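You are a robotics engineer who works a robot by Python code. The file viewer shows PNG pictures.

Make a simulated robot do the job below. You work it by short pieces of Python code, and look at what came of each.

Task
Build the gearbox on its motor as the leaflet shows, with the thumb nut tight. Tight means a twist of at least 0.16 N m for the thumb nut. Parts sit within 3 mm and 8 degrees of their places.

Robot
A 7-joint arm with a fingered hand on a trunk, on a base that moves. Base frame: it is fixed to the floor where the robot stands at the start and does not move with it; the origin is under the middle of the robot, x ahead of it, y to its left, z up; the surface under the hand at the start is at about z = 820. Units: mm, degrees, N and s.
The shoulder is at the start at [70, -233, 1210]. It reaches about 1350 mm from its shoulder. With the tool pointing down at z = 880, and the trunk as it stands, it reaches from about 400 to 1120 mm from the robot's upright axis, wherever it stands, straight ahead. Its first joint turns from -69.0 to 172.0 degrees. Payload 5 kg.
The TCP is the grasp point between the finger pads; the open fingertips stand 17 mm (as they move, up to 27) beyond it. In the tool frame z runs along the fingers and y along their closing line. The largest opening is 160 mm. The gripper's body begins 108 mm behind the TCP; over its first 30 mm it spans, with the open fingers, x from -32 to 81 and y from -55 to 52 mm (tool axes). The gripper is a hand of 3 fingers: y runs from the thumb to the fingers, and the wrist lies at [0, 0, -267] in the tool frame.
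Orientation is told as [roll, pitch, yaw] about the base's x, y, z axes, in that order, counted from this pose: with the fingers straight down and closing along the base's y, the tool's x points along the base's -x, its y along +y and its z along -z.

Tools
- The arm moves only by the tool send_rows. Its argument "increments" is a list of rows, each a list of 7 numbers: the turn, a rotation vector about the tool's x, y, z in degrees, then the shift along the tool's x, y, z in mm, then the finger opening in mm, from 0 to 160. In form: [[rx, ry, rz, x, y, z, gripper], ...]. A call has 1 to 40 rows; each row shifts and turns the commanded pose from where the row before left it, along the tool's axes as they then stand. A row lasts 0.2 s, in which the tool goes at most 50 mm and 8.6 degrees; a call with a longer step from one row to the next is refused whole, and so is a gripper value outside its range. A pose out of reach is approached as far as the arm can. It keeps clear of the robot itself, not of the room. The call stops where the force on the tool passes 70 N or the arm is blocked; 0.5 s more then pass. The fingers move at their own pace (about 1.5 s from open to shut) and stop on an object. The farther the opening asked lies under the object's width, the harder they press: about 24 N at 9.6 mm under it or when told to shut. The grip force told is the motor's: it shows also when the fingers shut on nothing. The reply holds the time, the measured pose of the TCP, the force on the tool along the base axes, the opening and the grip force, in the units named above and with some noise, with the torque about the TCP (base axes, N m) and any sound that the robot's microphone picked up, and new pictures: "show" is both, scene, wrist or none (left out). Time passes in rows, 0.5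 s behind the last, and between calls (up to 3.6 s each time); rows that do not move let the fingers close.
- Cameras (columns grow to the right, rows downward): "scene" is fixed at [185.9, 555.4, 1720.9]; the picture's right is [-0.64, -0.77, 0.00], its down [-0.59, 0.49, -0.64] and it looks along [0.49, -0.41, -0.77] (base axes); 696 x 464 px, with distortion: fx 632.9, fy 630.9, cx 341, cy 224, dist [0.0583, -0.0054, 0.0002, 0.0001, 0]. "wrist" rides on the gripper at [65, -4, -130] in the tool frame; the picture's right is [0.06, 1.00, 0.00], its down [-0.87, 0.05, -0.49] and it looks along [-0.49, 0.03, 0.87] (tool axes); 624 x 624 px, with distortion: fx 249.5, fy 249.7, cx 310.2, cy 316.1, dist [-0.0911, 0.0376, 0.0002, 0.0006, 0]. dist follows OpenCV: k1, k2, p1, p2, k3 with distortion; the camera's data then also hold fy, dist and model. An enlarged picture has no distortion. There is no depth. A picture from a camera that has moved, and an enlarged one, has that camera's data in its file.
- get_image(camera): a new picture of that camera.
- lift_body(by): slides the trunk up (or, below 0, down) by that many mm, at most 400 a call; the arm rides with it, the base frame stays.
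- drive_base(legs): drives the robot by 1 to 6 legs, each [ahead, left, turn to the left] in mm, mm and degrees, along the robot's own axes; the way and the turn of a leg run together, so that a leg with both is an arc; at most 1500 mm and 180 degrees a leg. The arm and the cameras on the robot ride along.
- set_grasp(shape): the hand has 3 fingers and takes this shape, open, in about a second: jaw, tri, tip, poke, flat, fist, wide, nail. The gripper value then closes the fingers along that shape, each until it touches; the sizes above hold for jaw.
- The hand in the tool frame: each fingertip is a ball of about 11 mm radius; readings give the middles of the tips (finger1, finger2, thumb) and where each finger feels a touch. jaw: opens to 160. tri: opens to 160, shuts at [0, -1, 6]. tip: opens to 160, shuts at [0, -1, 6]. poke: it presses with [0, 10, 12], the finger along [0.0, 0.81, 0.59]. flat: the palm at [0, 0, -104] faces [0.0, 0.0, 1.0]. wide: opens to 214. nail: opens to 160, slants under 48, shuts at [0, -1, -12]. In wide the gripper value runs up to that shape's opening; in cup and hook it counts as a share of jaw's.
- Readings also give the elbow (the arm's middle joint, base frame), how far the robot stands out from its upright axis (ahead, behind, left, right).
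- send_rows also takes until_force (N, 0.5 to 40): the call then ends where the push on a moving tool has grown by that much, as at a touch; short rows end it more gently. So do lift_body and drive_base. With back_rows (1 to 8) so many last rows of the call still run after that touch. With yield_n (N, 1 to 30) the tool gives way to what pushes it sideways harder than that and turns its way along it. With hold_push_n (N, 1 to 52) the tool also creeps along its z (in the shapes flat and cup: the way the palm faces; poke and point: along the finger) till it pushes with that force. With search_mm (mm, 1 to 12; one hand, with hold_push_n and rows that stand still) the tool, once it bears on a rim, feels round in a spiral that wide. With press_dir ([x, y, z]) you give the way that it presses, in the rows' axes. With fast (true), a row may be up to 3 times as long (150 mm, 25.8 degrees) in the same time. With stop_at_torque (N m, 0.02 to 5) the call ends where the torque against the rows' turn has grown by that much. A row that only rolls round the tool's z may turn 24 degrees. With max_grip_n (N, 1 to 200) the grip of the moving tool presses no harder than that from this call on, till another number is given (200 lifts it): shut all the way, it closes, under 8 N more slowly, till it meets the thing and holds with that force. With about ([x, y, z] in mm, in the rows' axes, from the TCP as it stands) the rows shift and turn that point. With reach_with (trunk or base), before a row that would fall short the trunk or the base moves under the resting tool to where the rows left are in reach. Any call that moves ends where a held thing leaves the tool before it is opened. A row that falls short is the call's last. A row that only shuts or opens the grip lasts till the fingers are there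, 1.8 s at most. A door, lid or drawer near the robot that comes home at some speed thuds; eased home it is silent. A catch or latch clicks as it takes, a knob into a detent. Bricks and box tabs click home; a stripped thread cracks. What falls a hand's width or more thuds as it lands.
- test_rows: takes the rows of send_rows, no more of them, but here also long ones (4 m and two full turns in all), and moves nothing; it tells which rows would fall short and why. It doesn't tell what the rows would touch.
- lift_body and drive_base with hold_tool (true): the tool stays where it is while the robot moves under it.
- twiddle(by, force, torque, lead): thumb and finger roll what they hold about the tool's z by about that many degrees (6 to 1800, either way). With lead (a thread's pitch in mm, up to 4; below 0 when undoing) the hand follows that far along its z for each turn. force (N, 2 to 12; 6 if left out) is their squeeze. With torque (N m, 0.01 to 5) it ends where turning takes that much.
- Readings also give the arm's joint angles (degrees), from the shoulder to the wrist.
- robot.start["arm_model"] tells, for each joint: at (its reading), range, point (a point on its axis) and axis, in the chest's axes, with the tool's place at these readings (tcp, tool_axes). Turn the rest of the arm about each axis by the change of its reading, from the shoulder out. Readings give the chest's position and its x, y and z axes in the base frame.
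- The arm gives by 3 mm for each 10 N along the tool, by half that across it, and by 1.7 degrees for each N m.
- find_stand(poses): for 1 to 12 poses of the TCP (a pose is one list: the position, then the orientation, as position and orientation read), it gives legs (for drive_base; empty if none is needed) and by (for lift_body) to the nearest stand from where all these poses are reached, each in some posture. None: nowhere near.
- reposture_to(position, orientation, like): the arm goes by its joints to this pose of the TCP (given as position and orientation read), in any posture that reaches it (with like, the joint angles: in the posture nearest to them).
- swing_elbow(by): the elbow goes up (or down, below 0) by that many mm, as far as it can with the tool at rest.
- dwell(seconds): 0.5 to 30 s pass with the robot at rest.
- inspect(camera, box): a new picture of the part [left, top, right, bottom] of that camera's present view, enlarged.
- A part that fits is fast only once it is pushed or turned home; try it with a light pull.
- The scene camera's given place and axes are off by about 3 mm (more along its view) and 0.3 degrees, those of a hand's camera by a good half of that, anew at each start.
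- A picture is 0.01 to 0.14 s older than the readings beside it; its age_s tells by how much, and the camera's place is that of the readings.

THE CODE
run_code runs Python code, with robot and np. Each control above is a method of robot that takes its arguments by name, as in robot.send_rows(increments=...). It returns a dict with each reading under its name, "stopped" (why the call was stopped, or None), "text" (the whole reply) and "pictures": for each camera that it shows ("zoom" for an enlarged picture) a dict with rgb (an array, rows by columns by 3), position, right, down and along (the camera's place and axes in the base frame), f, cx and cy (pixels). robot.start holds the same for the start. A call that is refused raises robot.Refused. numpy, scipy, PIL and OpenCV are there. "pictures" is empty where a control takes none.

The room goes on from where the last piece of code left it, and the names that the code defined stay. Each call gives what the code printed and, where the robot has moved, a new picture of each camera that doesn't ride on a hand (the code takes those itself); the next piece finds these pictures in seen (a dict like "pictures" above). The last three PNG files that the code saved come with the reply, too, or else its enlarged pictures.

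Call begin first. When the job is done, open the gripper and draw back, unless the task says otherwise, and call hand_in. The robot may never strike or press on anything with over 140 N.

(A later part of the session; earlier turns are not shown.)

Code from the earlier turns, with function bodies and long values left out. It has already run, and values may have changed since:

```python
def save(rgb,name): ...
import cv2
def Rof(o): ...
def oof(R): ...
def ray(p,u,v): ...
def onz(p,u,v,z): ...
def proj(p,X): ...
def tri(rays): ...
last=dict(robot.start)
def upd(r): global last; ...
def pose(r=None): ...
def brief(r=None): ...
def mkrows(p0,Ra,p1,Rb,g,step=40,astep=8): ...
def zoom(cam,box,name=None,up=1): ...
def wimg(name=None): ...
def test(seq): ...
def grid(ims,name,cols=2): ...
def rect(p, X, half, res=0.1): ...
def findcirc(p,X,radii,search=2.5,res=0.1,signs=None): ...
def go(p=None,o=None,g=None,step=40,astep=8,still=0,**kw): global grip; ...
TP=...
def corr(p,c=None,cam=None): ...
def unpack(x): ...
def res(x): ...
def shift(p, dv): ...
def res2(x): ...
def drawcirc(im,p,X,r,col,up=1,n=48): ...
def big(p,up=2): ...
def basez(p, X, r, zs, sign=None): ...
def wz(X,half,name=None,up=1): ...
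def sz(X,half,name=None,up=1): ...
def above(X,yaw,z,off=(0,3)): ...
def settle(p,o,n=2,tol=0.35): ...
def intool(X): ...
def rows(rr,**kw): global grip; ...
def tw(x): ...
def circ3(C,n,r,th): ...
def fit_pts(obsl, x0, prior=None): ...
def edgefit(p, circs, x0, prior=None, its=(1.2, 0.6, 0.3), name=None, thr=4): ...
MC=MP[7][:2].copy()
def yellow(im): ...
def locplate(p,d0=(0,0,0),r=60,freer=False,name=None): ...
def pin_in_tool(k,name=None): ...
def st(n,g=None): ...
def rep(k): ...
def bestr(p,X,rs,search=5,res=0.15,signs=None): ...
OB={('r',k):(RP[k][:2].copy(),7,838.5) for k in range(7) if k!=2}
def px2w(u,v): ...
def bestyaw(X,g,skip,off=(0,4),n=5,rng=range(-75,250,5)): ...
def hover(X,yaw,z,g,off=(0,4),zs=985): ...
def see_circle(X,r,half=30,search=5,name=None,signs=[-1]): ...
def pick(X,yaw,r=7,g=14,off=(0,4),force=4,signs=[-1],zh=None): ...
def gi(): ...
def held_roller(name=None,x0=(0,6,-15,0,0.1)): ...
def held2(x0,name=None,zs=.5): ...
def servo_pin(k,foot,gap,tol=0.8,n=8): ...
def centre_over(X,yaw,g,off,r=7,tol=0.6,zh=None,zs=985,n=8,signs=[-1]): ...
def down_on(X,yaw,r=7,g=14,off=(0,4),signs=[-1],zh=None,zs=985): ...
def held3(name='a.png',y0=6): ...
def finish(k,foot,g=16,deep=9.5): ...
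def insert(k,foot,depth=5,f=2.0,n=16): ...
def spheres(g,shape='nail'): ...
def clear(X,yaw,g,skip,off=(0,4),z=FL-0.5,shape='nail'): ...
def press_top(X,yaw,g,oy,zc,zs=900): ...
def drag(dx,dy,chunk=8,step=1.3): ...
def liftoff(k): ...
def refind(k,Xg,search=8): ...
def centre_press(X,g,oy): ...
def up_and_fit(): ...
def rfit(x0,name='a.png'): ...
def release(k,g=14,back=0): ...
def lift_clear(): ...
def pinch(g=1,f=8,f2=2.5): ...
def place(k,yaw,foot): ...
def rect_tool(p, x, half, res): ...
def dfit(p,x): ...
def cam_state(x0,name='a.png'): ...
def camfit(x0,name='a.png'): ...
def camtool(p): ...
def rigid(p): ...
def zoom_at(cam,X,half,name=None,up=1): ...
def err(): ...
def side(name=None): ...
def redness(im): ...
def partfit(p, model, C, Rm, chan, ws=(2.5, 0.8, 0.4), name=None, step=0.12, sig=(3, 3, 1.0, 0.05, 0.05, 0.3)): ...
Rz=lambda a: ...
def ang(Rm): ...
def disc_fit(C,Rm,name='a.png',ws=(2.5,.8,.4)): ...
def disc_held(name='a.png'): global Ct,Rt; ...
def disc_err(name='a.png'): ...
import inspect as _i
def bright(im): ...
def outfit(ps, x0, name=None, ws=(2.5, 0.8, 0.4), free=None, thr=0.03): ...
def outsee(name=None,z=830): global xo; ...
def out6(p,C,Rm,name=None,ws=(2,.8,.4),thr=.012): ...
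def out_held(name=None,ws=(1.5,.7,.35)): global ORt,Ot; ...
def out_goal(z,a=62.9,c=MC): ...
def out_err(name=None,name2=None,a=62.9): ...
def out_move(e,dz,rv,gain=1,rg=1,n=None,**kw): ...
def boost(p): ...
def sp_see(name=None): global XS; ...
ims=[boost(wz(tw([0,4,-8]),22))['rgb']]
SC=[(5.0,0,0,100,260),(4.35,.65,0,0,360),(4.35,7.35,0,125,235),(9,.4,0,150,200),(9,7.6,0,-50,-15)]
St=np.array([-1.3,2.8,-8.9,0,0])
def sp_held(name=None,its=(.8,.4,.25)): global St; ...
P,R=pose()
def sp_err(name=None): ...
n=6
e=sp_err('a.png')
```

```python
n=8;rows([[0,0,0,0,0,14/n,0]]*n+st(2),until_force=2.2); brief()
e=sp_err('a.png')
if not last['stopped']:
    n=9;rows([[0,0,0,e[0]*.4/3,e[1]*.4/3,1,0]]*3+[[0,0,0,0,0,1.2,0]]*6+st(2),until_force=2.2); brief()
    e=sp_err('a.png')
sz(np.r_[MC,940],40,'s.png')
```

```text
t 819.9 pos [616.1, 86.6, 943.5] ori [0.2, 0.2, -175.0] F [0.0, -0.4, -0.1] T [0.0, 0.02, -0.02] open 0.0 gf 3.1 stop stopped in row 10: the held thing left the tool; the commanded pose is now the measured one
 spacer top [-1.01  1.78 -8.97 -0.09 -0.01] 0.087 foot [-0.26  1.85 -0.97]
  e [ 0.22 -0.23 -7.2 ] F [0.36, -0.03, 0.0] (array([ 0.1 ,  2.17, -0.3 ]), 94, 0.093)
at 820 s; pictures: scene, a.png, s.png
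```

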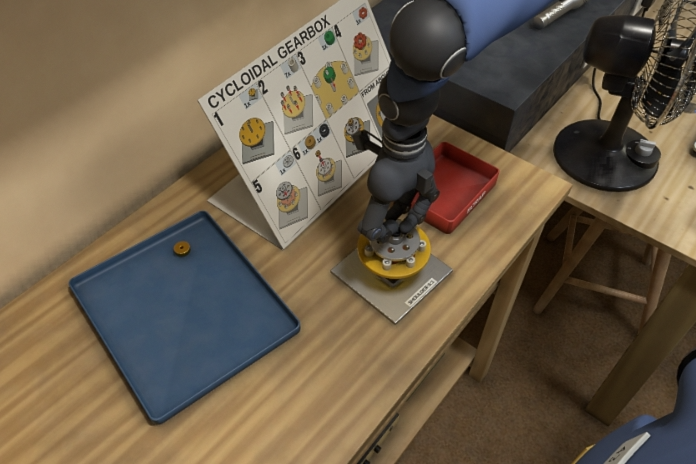

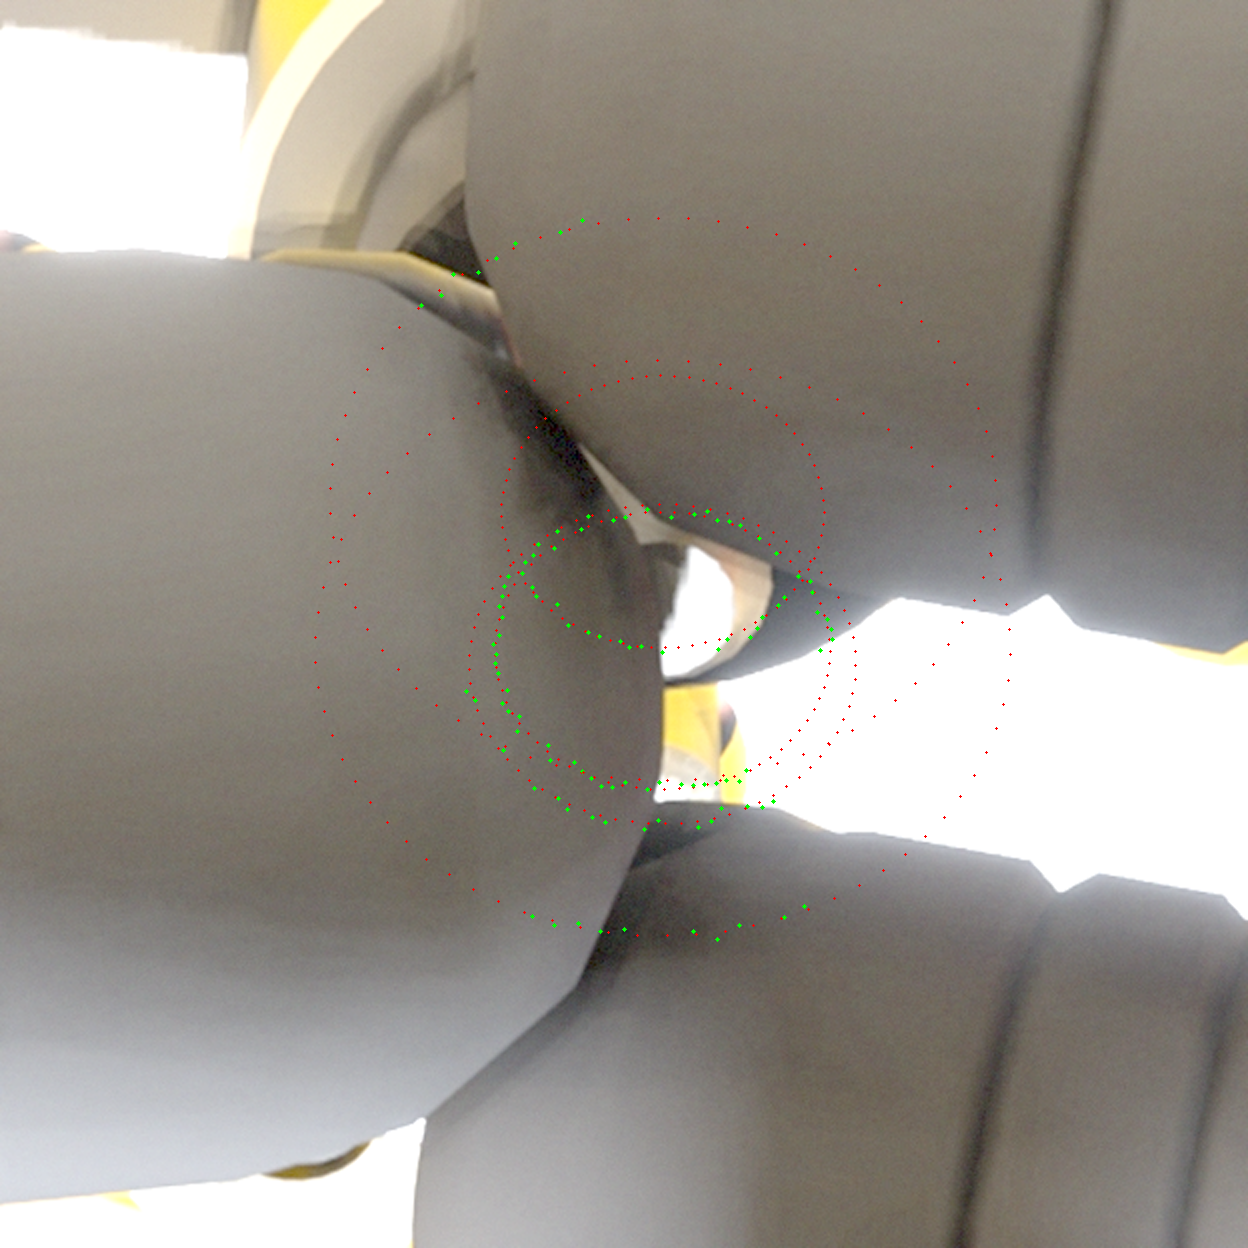

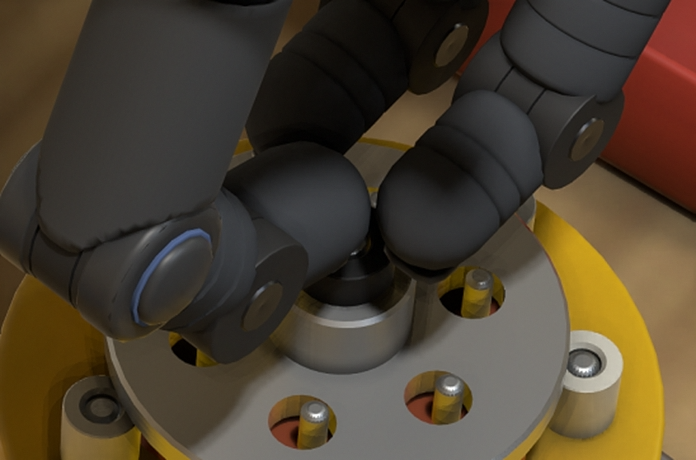

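```python
rows(st(4,40)); gi()
rows([[0,0,0,0,0,-4,40]]*5+st(2),until_force=4); brief()
wz(np.r_[MC,938],30,'a.png',2); sz(np.r_[MC,935],30,'s.png',2)
```

```text
open 38.6 gf 0.1 tips [[15.3, 30.8, -12.4], [-14.9, 30.2, -12.3], [0.1, -32.3, -12.7]] touch None F [-0.21, -0.04, 0.26]
t 823.2 pos [615.6, 85.6, 962.7] ori [0.2, 0.3, -175.0] F [-0.1, -0.2, -0.2] T [-0.01, 0.01, 0.01] open 38.6 gf 0.1 stop None
at 823 s; pictures: scene, a.png, s.png
```

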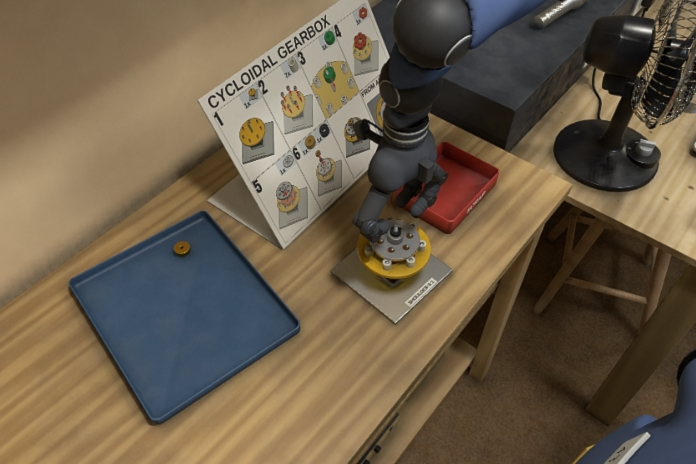

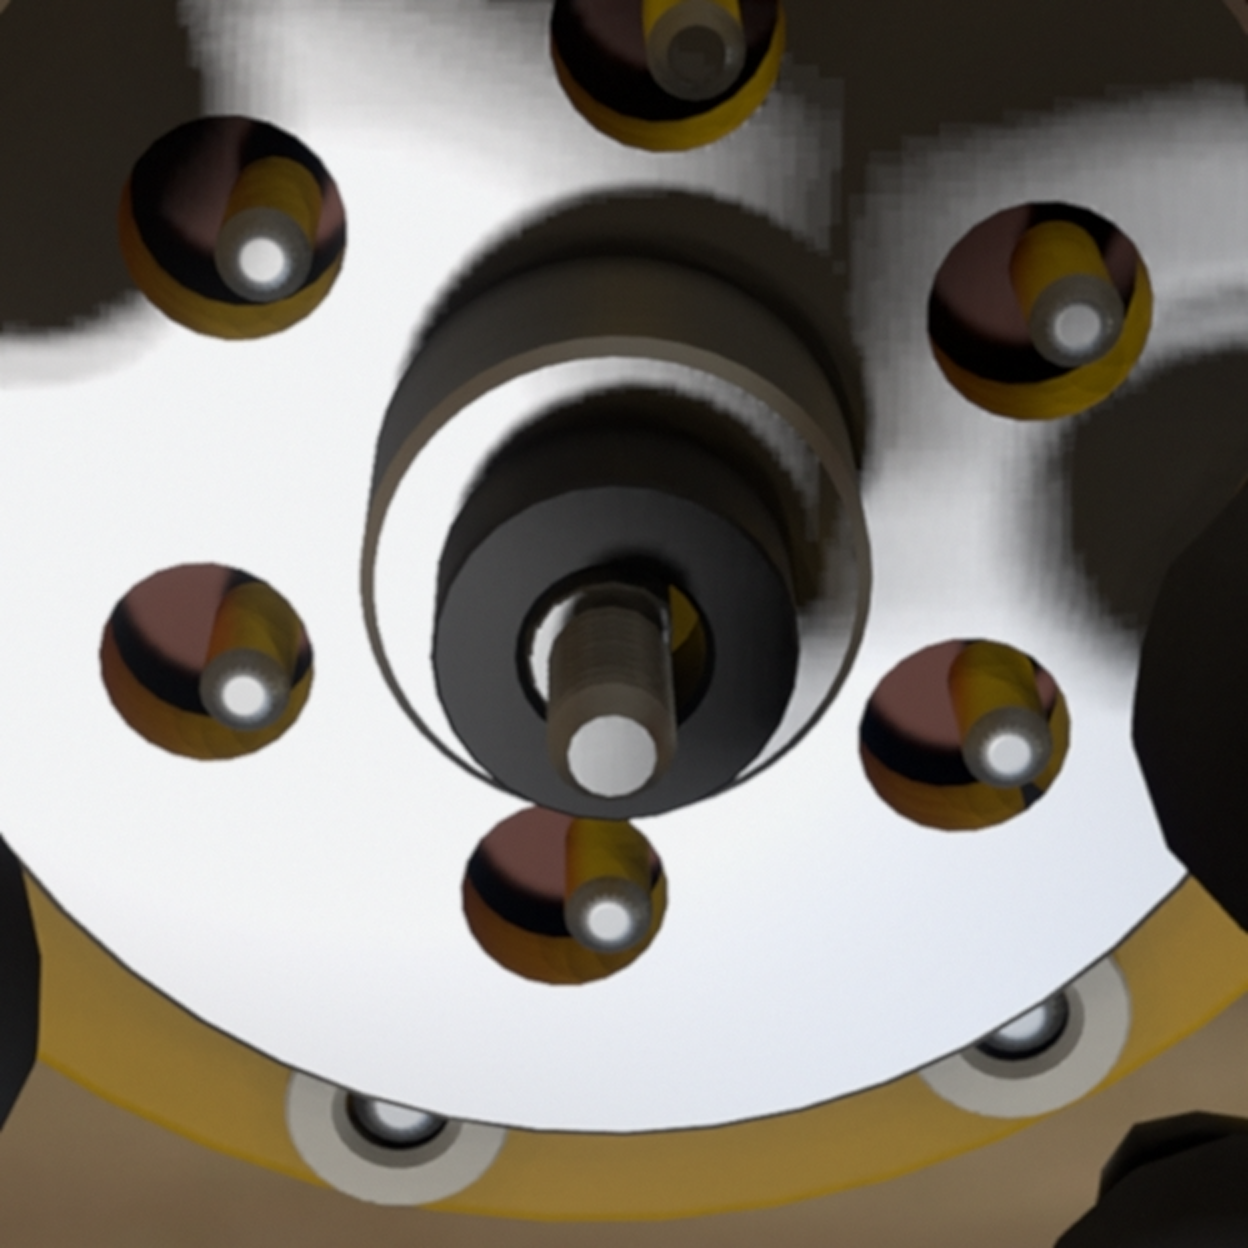

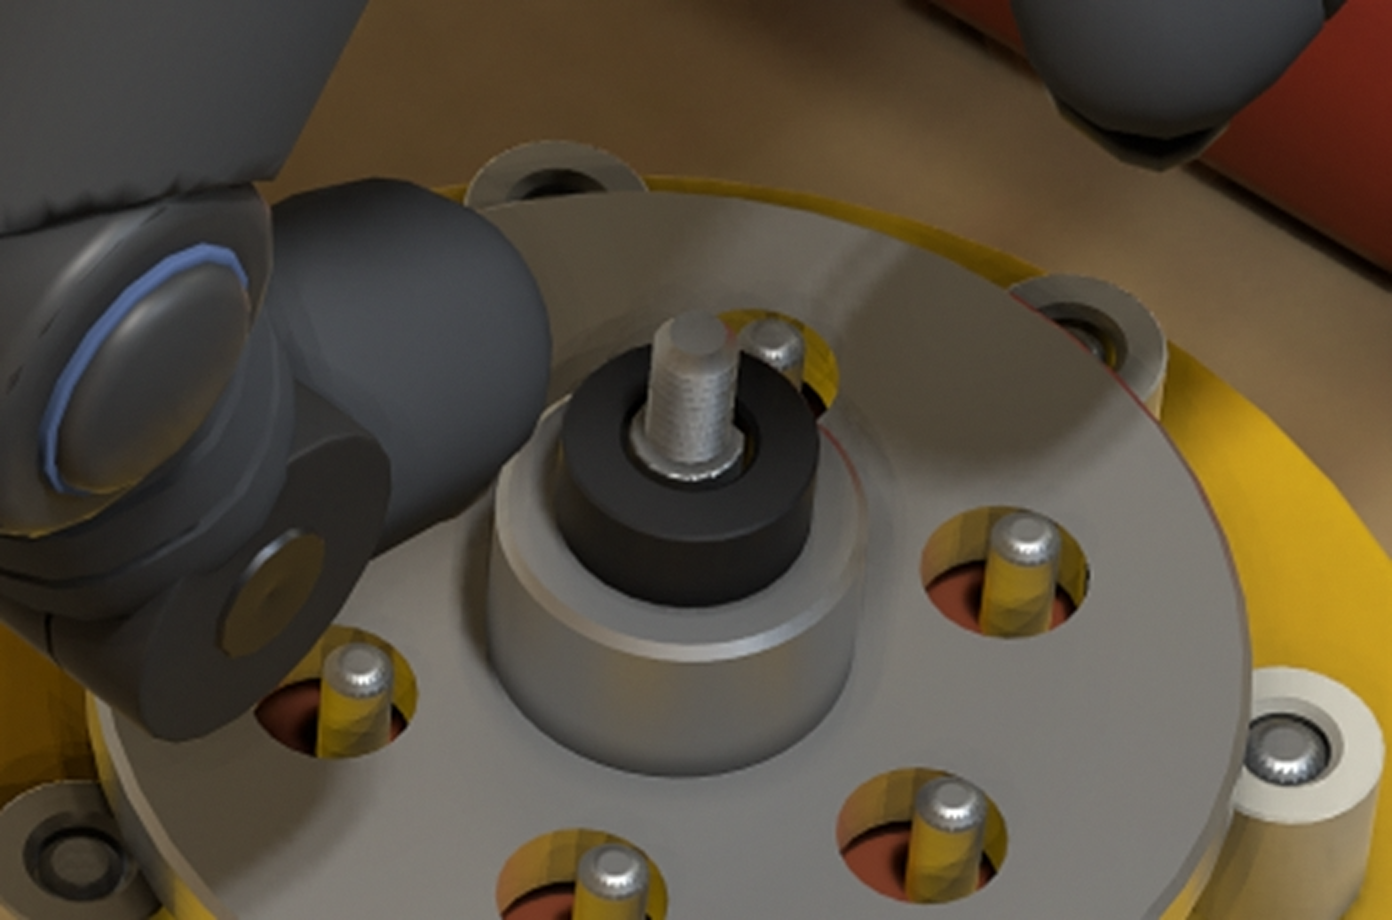

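```python
OB.pop('sp',None)
print(bestyaw(TP['nut'][:2],34,'nut',(-0.5,2),n=40))
P,R=pose(); go([P[0],P[1],990],[0,0,185],g=36,step=12,still=1)
XN=np.r_[TP['nut'][:2],834]
go(above(XN,185,990,(-0.5,2)),[0,0,185],g=36,step=16,astep=6,still=1)
go(above(XN,185,880,(-0.5,2)),[0,0,185],g=36,step=16,still=3); brief()
p=wz(XN,24,'a.png',2); sz(XN,25,'s.png')
```

```text
[(25, 10.6, 'rim2'), (20, 8.8, 'rim2'), (30, 8.1, 'rim1'), (-20, 7.7, 'rim1'), (15, 7.4, 'rim2'), (180, 7.2, 'rim2'), (150, 7.1, 'rim2'), (175, 7.0, 'rim2'), (-15, 6.7, 'rim2'), (145, 6.6, 'rim1'), (185, 6.6, 'rim2'), (10, 6.3, 'rim2'), (155, 6.3, 'rim2'), (170, 6.3, 'rim2'), (190, 6.2, 'rim2'), (195, 6.1, 'rim2'), (-10, 5.9, 'rim2'), (160, 5.9, 'rim2'), (165, 5.9, 'rim2'), (5, 5.7, 'rim2'), (-5, 5.5, 'rim2'), (0, 5.4, 'rim2'), (35, 4.3, 'rim1'), (-25, 3.8, 'rim1'), (200, 3.6, 'rim1'), (140, 3.0, 'rim1'), (40, 1.0, 'rim1'), (-30, 0.3, 'rim1'), (205, 0.0, 'rim1'), (135, -0.2, 'rim1'), (45, -2.1, 'rim1'), (-35, -3.0, 'rim1'), (210, -3.2, 'rim1'), (130, -3.3, 'rim1'), (50, -5.0, 'rim1'), (-40, -5.8, 'rim1'), (125, -6.0, 'rim1'), (215, -6.0, 'rim1'), (55, -7.4, 'rim1'), (-45, -8.0, 'rim1')]
t 832.2 pos [882.6, 339.3, 879.6] ori [0.2, -0.1, -175.0] F [0.9, 0.0, 0.0] T [0.0, -0.01, 0.02] open 37.0 gf 0.1 stop None
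at 832 s; pictures: scene, a.png, s.png
```

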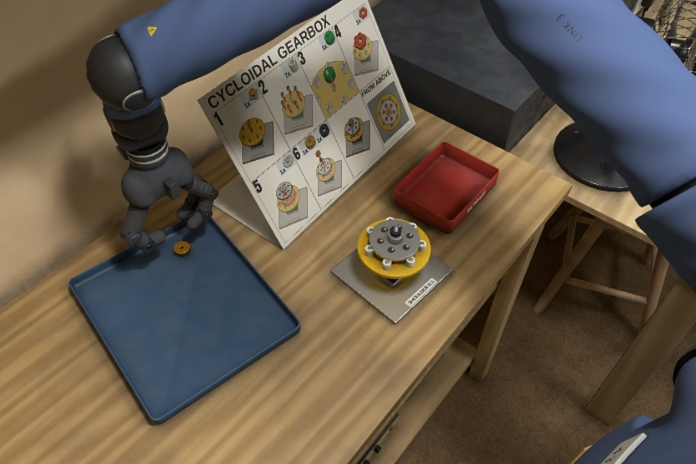

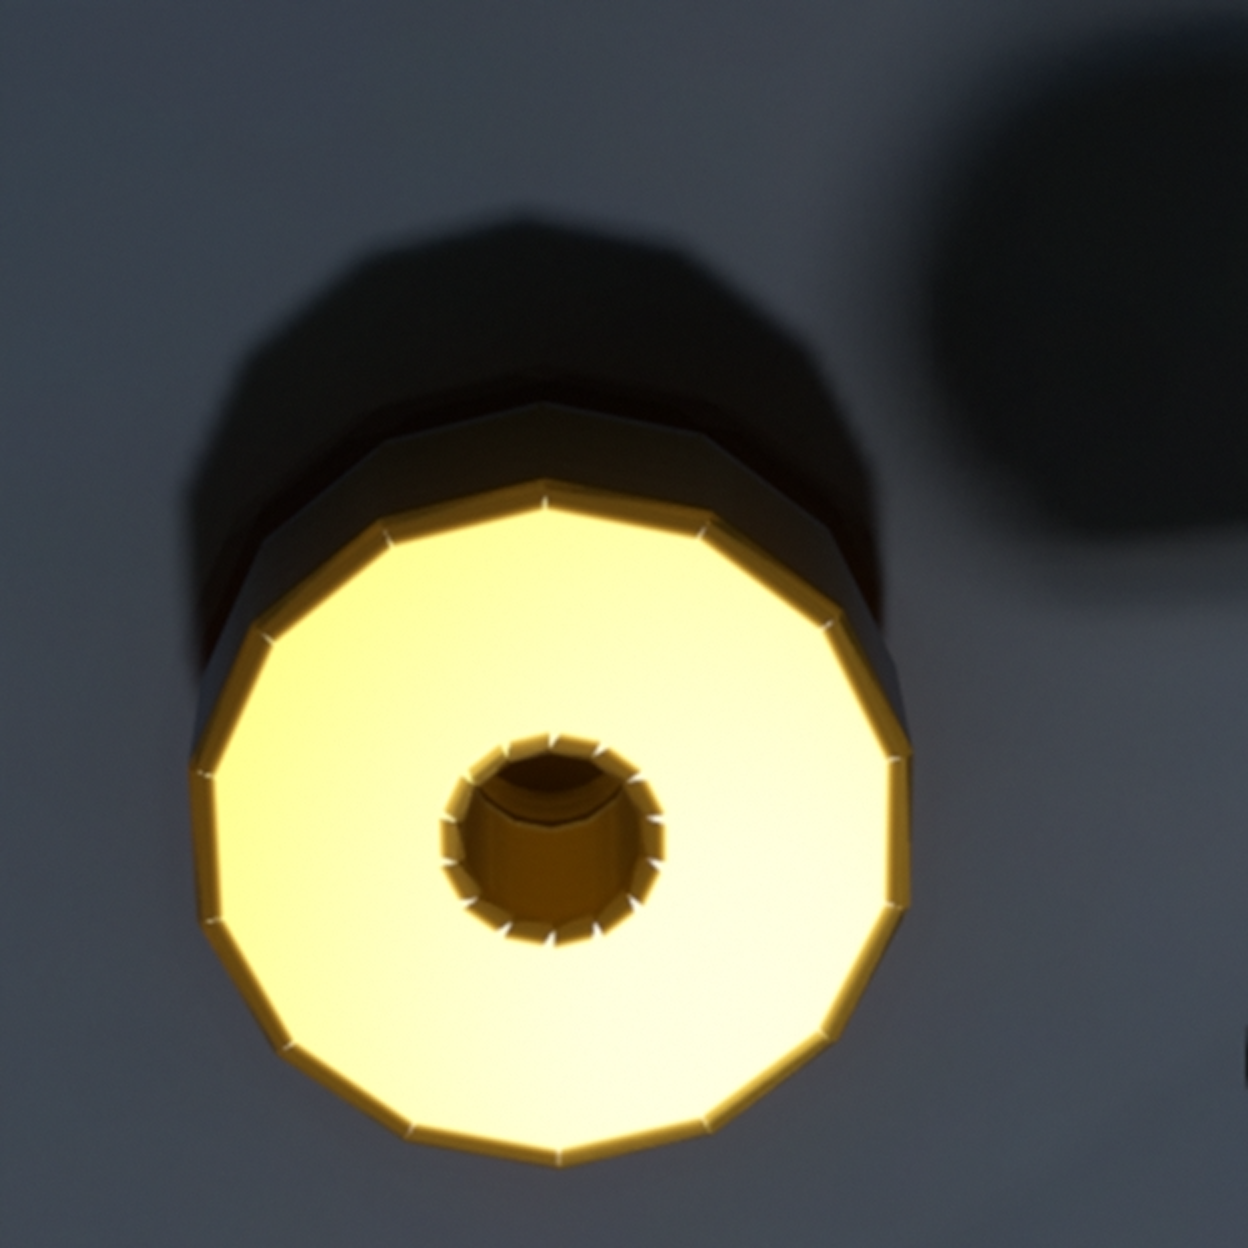

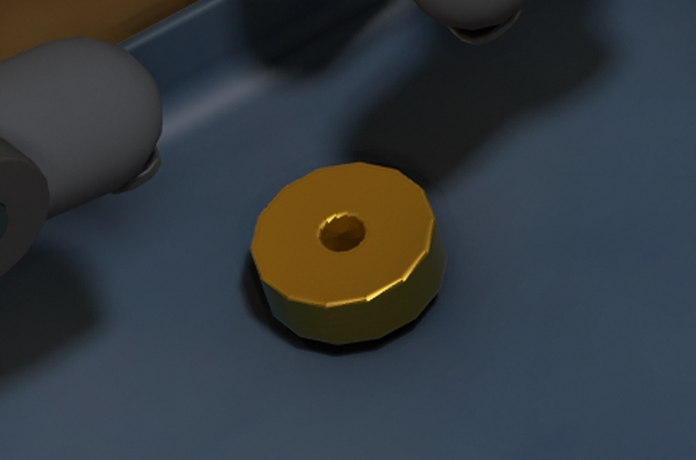

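```python
pw=wz(XN,24); ps_=sz(XN,20,'s.png',2)
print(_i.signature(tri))
Xc,sc=findcirc(pw,onz(pw,276.5,419,834),[13.2,4.1],search=2,res=.05,signs=[-1,1]);print(Xc,sc,intool(Xc))
im=rect(pw,Xc,20,.033);o=im.copy();n=im.shape[0]//2
for r_ in (3,4,13,14): cv2.circle(o,(n,n),int(r_/.033),(255,0,0),1)
save(o,'a.png')
save(big(boost(wz(Xc,10)),2),'b.png')
```

```text
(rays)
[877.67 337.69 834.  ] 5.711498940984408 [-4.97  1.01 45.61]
at 832 s; pictures: s.png, a.png, b.png
```

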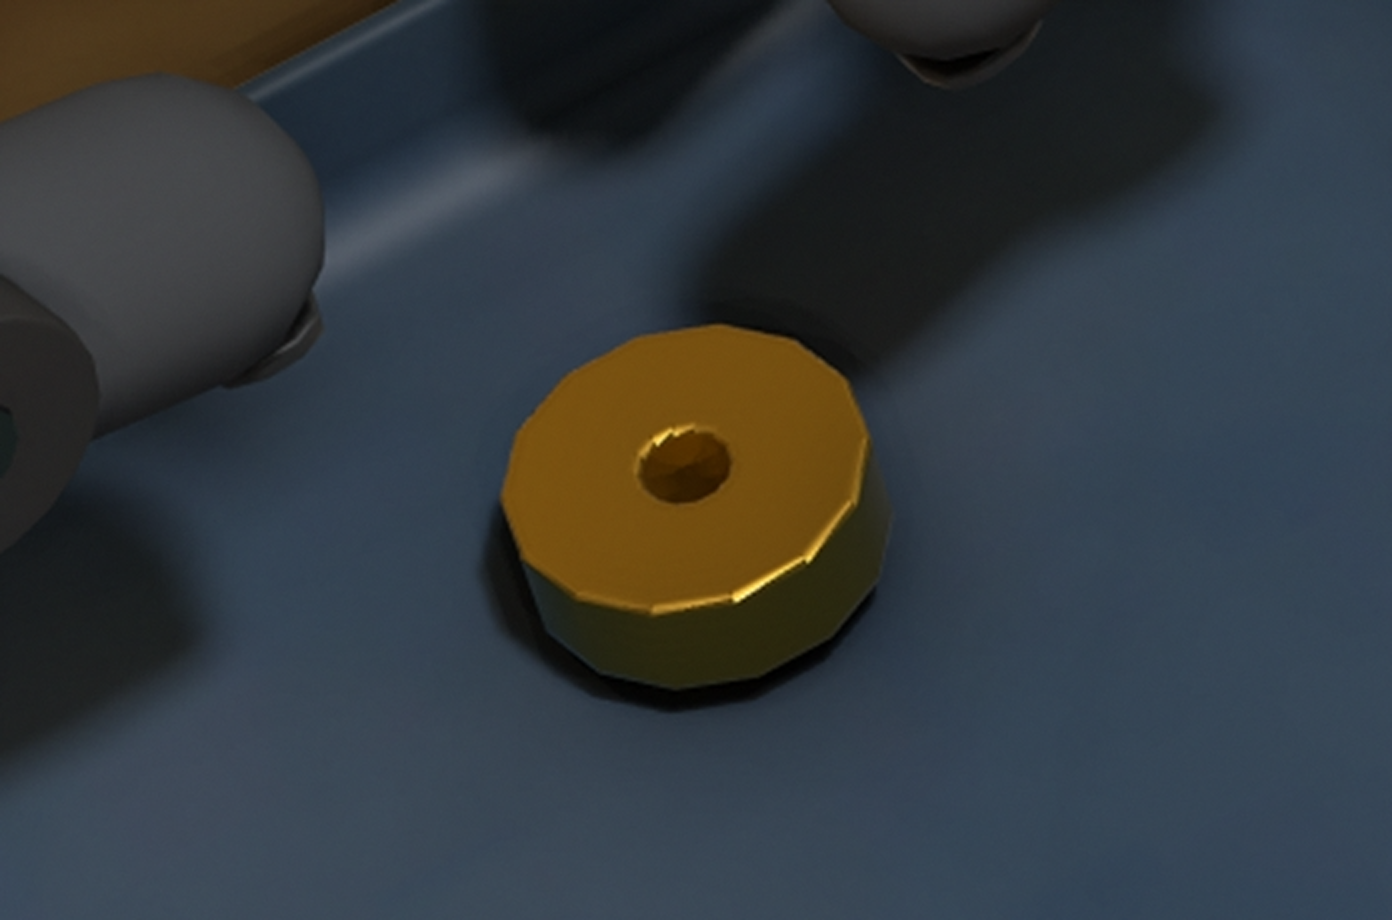

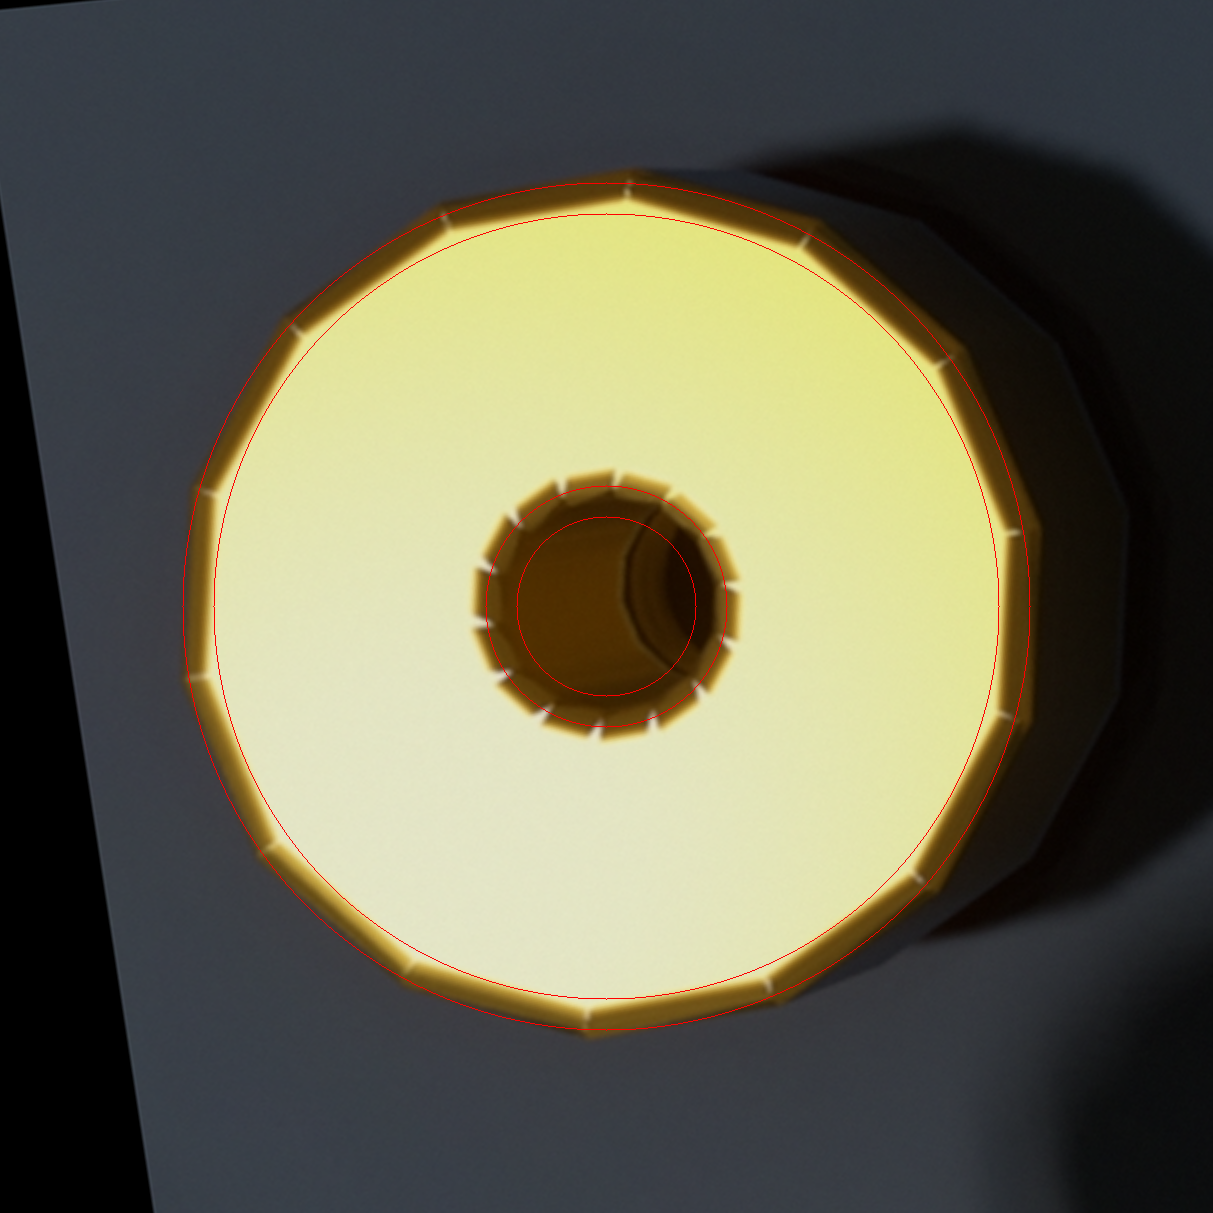

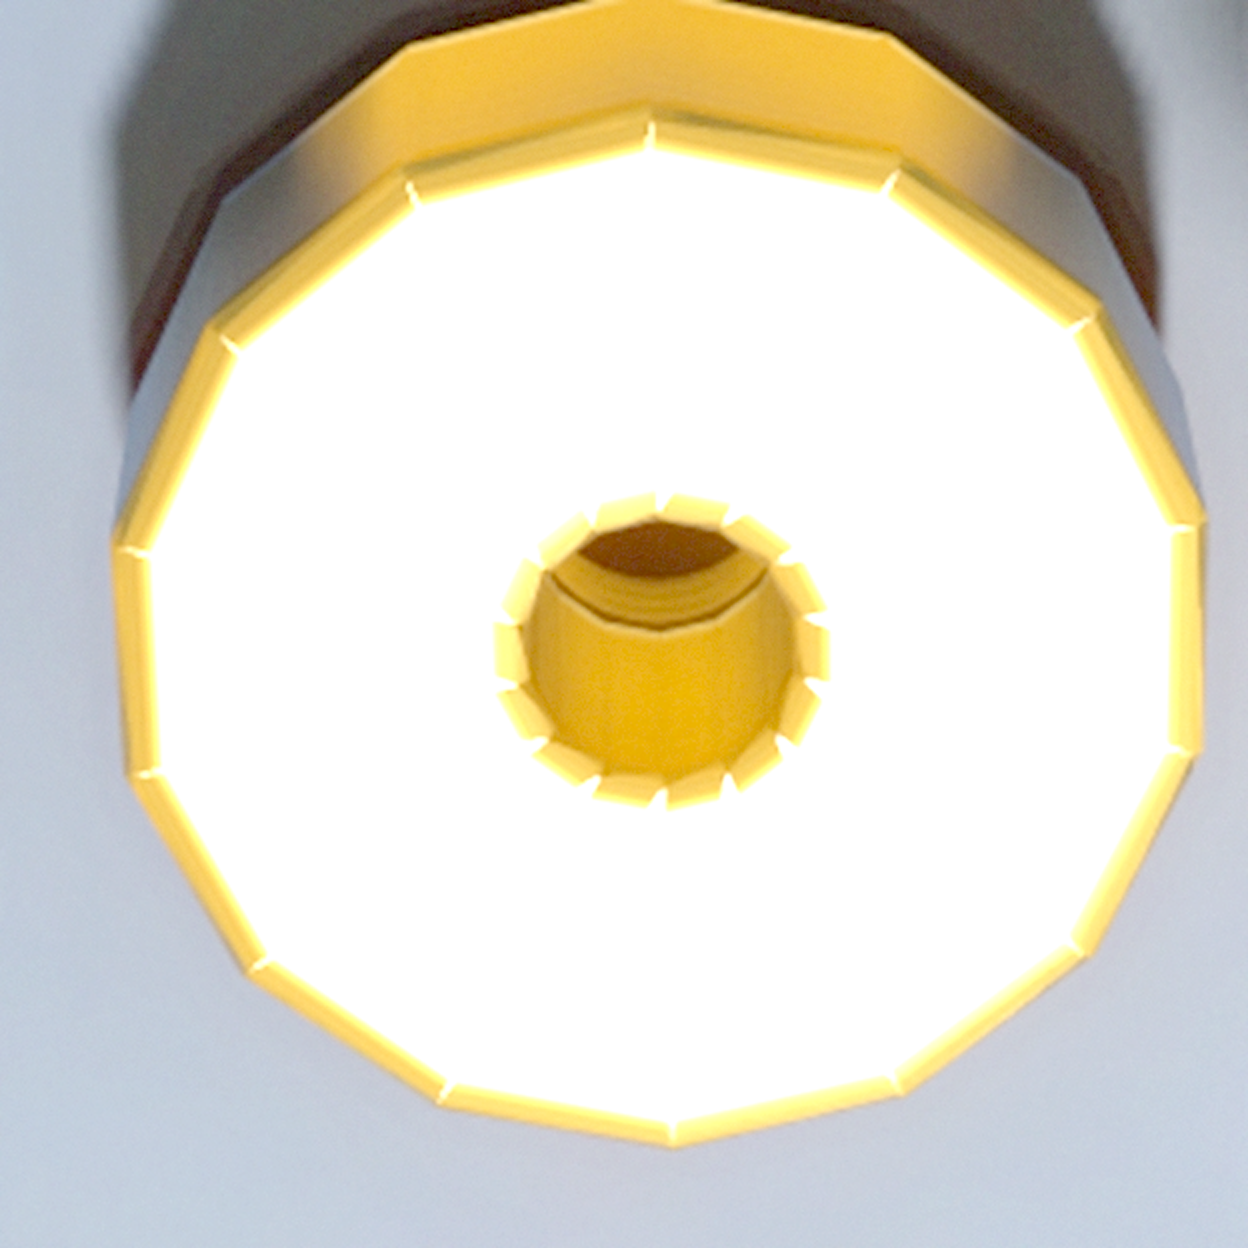

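```python
u=proj(pw,Xc[None])[0] if proj(pw,Xc[None]).ndim==2 else proj(pw,Xc)
for z in (834,836,838,840,842):
    print(z,onz(pw,u[0],u[1],z),onz(ps_,342.2,232.2,z))
# depth of the edges in the bore, on the far side
cam=np.array(pw['position']);print((cam-Xc))
```

```text
834 [877.67 337.69 834.  ] [886.41 334.09 834.  ]
836 [878.47 337.84 836.  ] [884.83 334.58 836.  ]
838 [879.27 337.98 838.  ] [883.26 335.08 838.  ]
840 [880.07 338.12 840.  ] [881.68 335.57 840.  ]
842 [880.87 338.27 842.  ] [880.1  336.06 842.  ]
[ 70.23  12.63 175.66]
at 832 s; pictures: none, as the robot has not moved
```

```python
XN=np.array([880.1,338.1,839.6])
go([860,410,930],[0,0,185],step=14,still=1)
upd(robot.set_grasp(shape='tip')); grip=160
rows(st(8,36)); gi()
off=np.array([-.6,2.2])
go(above(XN,180,880,off),[0,0,180],g=36,step=14,still=3); brief()
def nut_see(name=None,search=5):
    global XN
    p=wz(XN,26);Xc,sc=findcirc(p,XN,[13.1,4.3],search=search,res=.1,signs=[-1,1]);XN=Xc;t=intool(Xc);print(' nut',Xc,round(sc,1),'tool',t)
    if name:
        o=big(p,2);drawcirc(o,p,Xc,13.1,(255,0,0),2,40);save(o,name)
    return t
t=nut_see();e=t[:2]-off
rows([[0,0,0,e[0]/5,e[1]/5,4,36]]*5+st(2)); brief(); t=nut_see('a.png')
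```

```text
open 36.8 gf 0.2 tips [[14.5, 29.3, 6.1], [-15.3, 28.1, 6.2], [0.3, -29.1, 4.9]] touch None F [0.08, -0.02, 0.06]
t 841.1 pos [881.2, 340.0, 878.8] ori [0.1, -0.3, -179.8] F [-0.5, -0.3, -0.5] T [0.01, 0.0, 0.0] open 36.8 gf 0.1 stop None
 nut [882.4 336.8 839.6] 5.8 tool [ 1.39  3.14 39.2 ]
t 842.6 pos [881.9, 337.6, 860.1] ori [0.1, -0.3, -179.8] F [-0.2, 0.6, -0.4] T [0.02, -0.03, 0.0] open 36.8 gf 0.2 stop None
 nut [881.3 337.  839.6] 6.7 tool [-0.49  0.56 20.5 ]
at 843 s; pictures: scene, a.png
```

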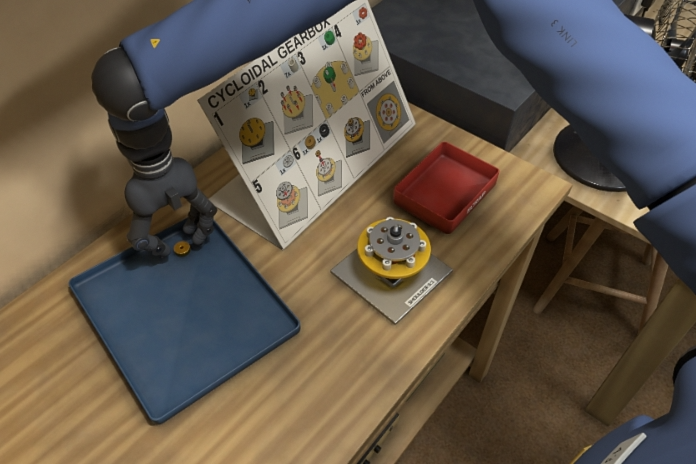

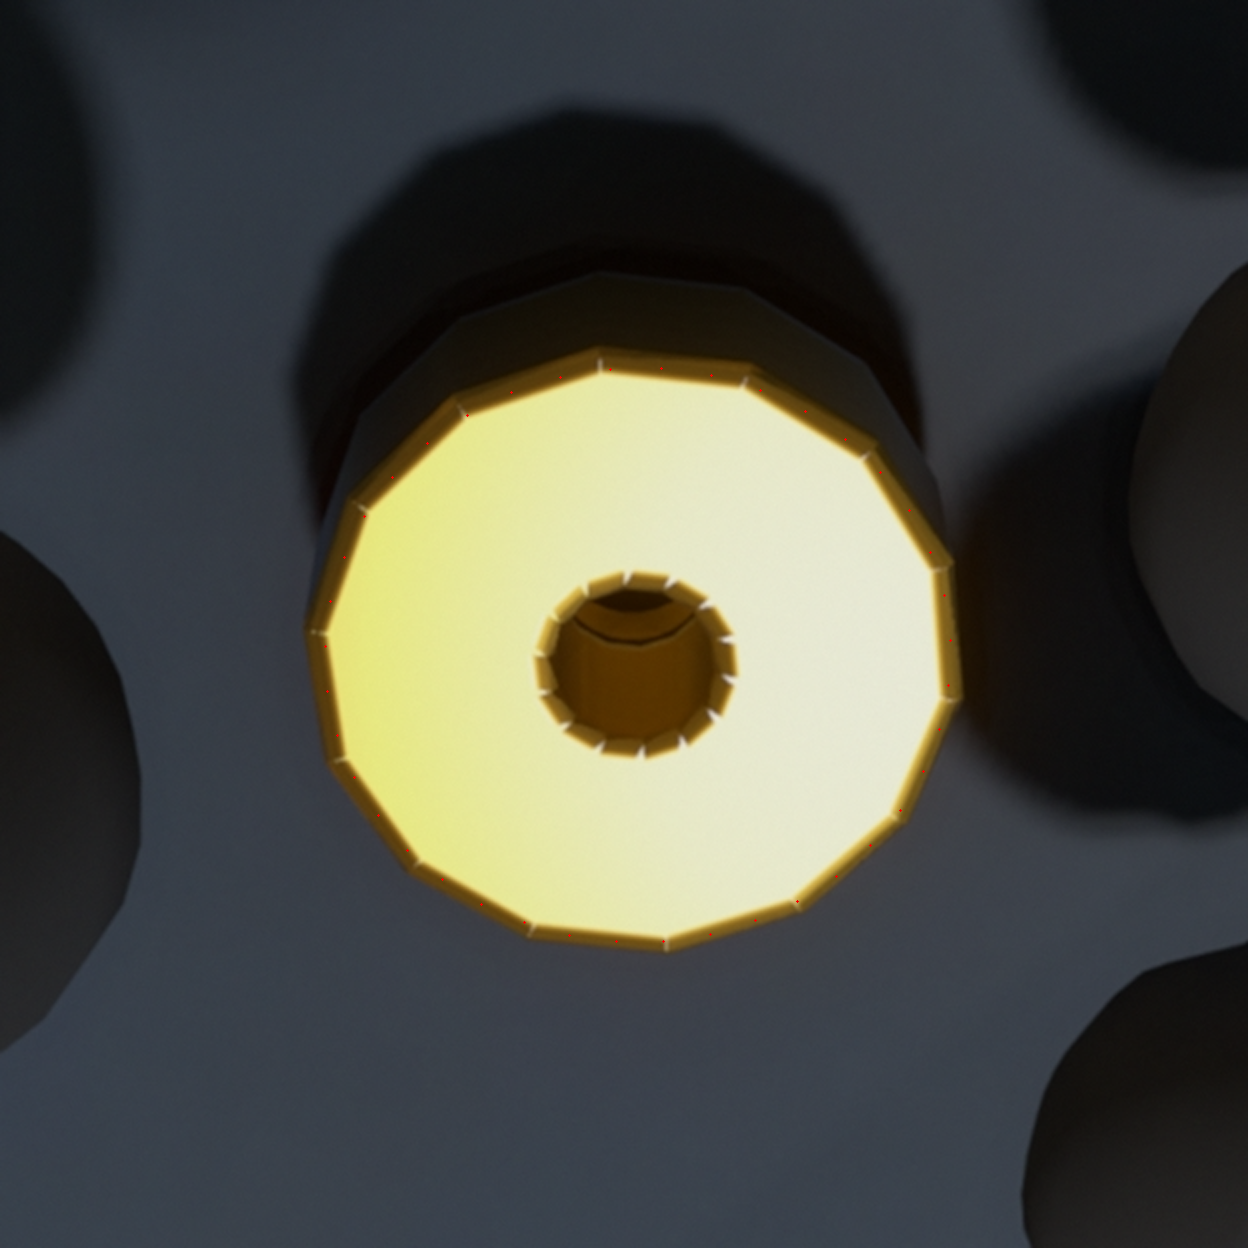

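```python
e=(t[:2]-off)*.6
rows([[0,0,0,e[0]/4,e[1]/4,3,36]]*4+st(1),until_force=3); brief(); t=nut_see(search=3); e=(t[:2]-off)*.5
rows([[0,0,0,e[0]/2,e[1]/2,1,36]]*2+[[0,0,0,0,0,1,36]]*7,until_force=2); brief(); gi(); t=nut_see('a.png',3); sz(XN,45,'s.png')
```

```text
t 843.8 pos [881.8, 339.8, 848.3] ori [0.1, -0.3, -179.8] F [-0.1, -0.2, -0.1] T [-0.02, -0.02, 0.0] open 36.8 gf 0.1 stop None
 nut [881.1 337.6 839.6] 6.4 tool [-0.66  2.18  8.71]
t 845.6 pos [883.3, 339.9, 842.5] ori [0.1, -0.3, -179.8] F [-0.1, -0.6, 1.6] T [0.0, 0.01, 0.01] open 36.9 gf 0.1 stop stopped in row 7: the force on the tool changed by as much as was asked; the commanded pose now lies on the row's line, as far along as the tool got
 open 36.9 gf 0.1 tips [[14.5, 29.3, 6.1], [-15.3, 28.1, 6.2], [0.3, -29.1, 4.9]] touch [None, [-8.9, 26.1, 18.5], [6.8, -33.3, 17.5]] F None
 nut [883.2 337.9 839.6] 6.1 tool [-0.09  1.99  2.9 ]
at 846 s; pictures: scene, a.png, s.png
```

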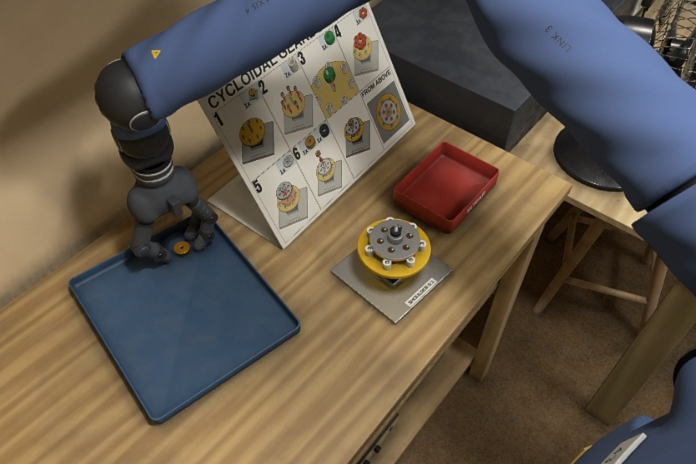

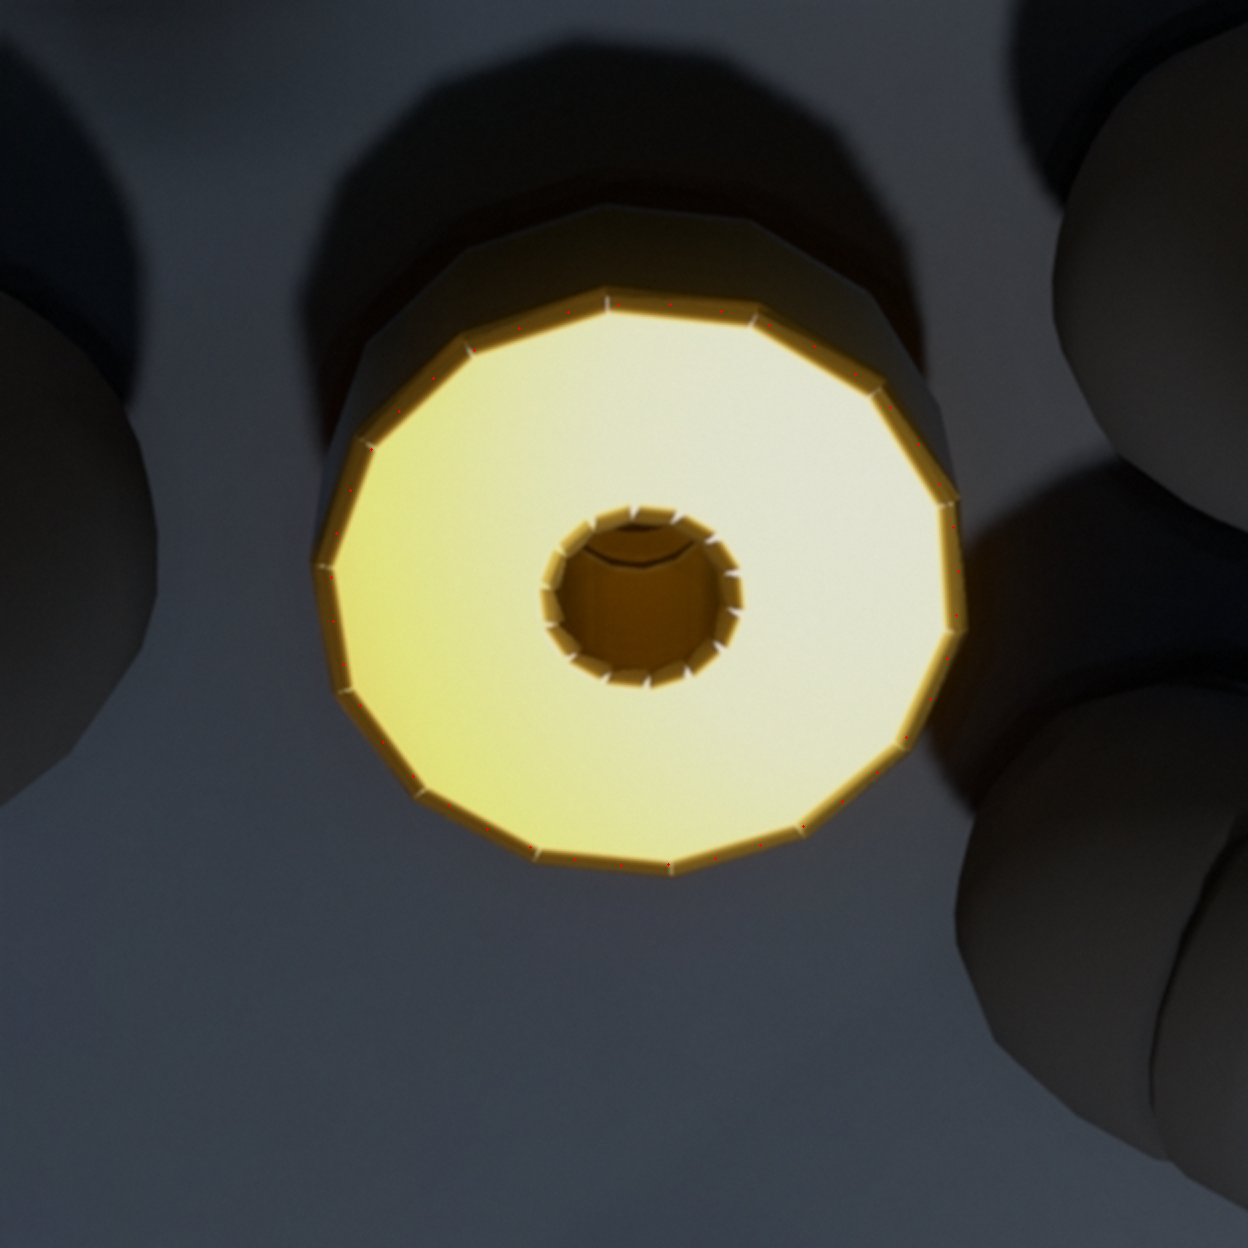

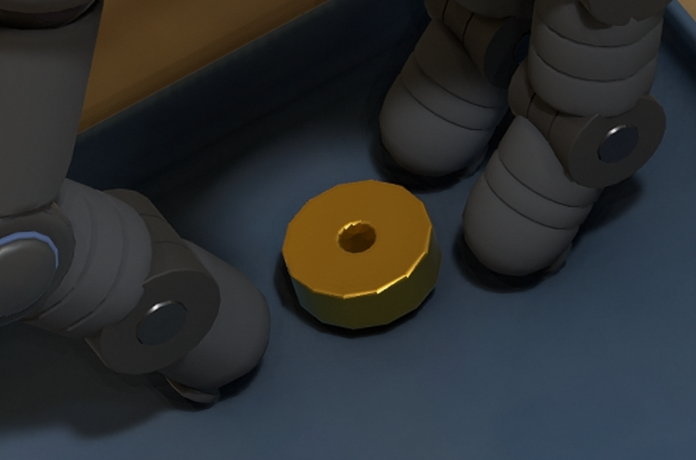

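```python
rows(st(6,8),max_grip_n=8);gi()
rows(st(4,8));gi()
ims=[wz(tw([0,2,4]),26)['rgb']]
rows([[0,0,0,0,0,-2,8]]*5+st(4));gi();ims.append(wz(tw([0,2,4]),26)['rgb']);grid(ims,'b.png');brief();sz(tw([0,2,8]),35,'s.png',2)
```

```text
open 19.8 gf 5.8 tips [[15.1, 19.7, 6.3], [-14.9, 20.7, 5.9], [0.1, -21.3, 5.5]] touch [[7.8, 12.7, 5.5], [-9.4, 13.1, 6.5], [0.1, -13.7, 8.3]] F [0.24, 0.04, 1.19]
 open 19.8 gf 4.9 tips [[15.1, 19.7, 6.3], [-14.9, 20.7, 5.9], [0.1, -21.3, 5.5]] touch [[7.9, 13.0, 5.6], [-10.4, 13.0, 5.2], [0.1, -14.0, 7.9]] F [0.21, -0.13, 1.23]
 open 19.7 gf 5.4 tips [[15.1, 19.7, 6.3], [-14.9, 20.7, 5.9], [0.1, -21.3, 5.5]] touch [[8.4, 12.5, 5.7], [-10.4, 13.3, 6.4], [-0.8, -10.6, 5.7]] F [0.06, 0.03, -0.34]
t 850.2 pos [883.0, 339.4, 852.9] ori [0.1, -0.3, -179.8] F [-0.4, 0.3, 0.2] T [0.0, -0.02, -0.02] open 19.7 gf 5.4 stop None
at 850 s; pictures: scene, b.png, s.png
```

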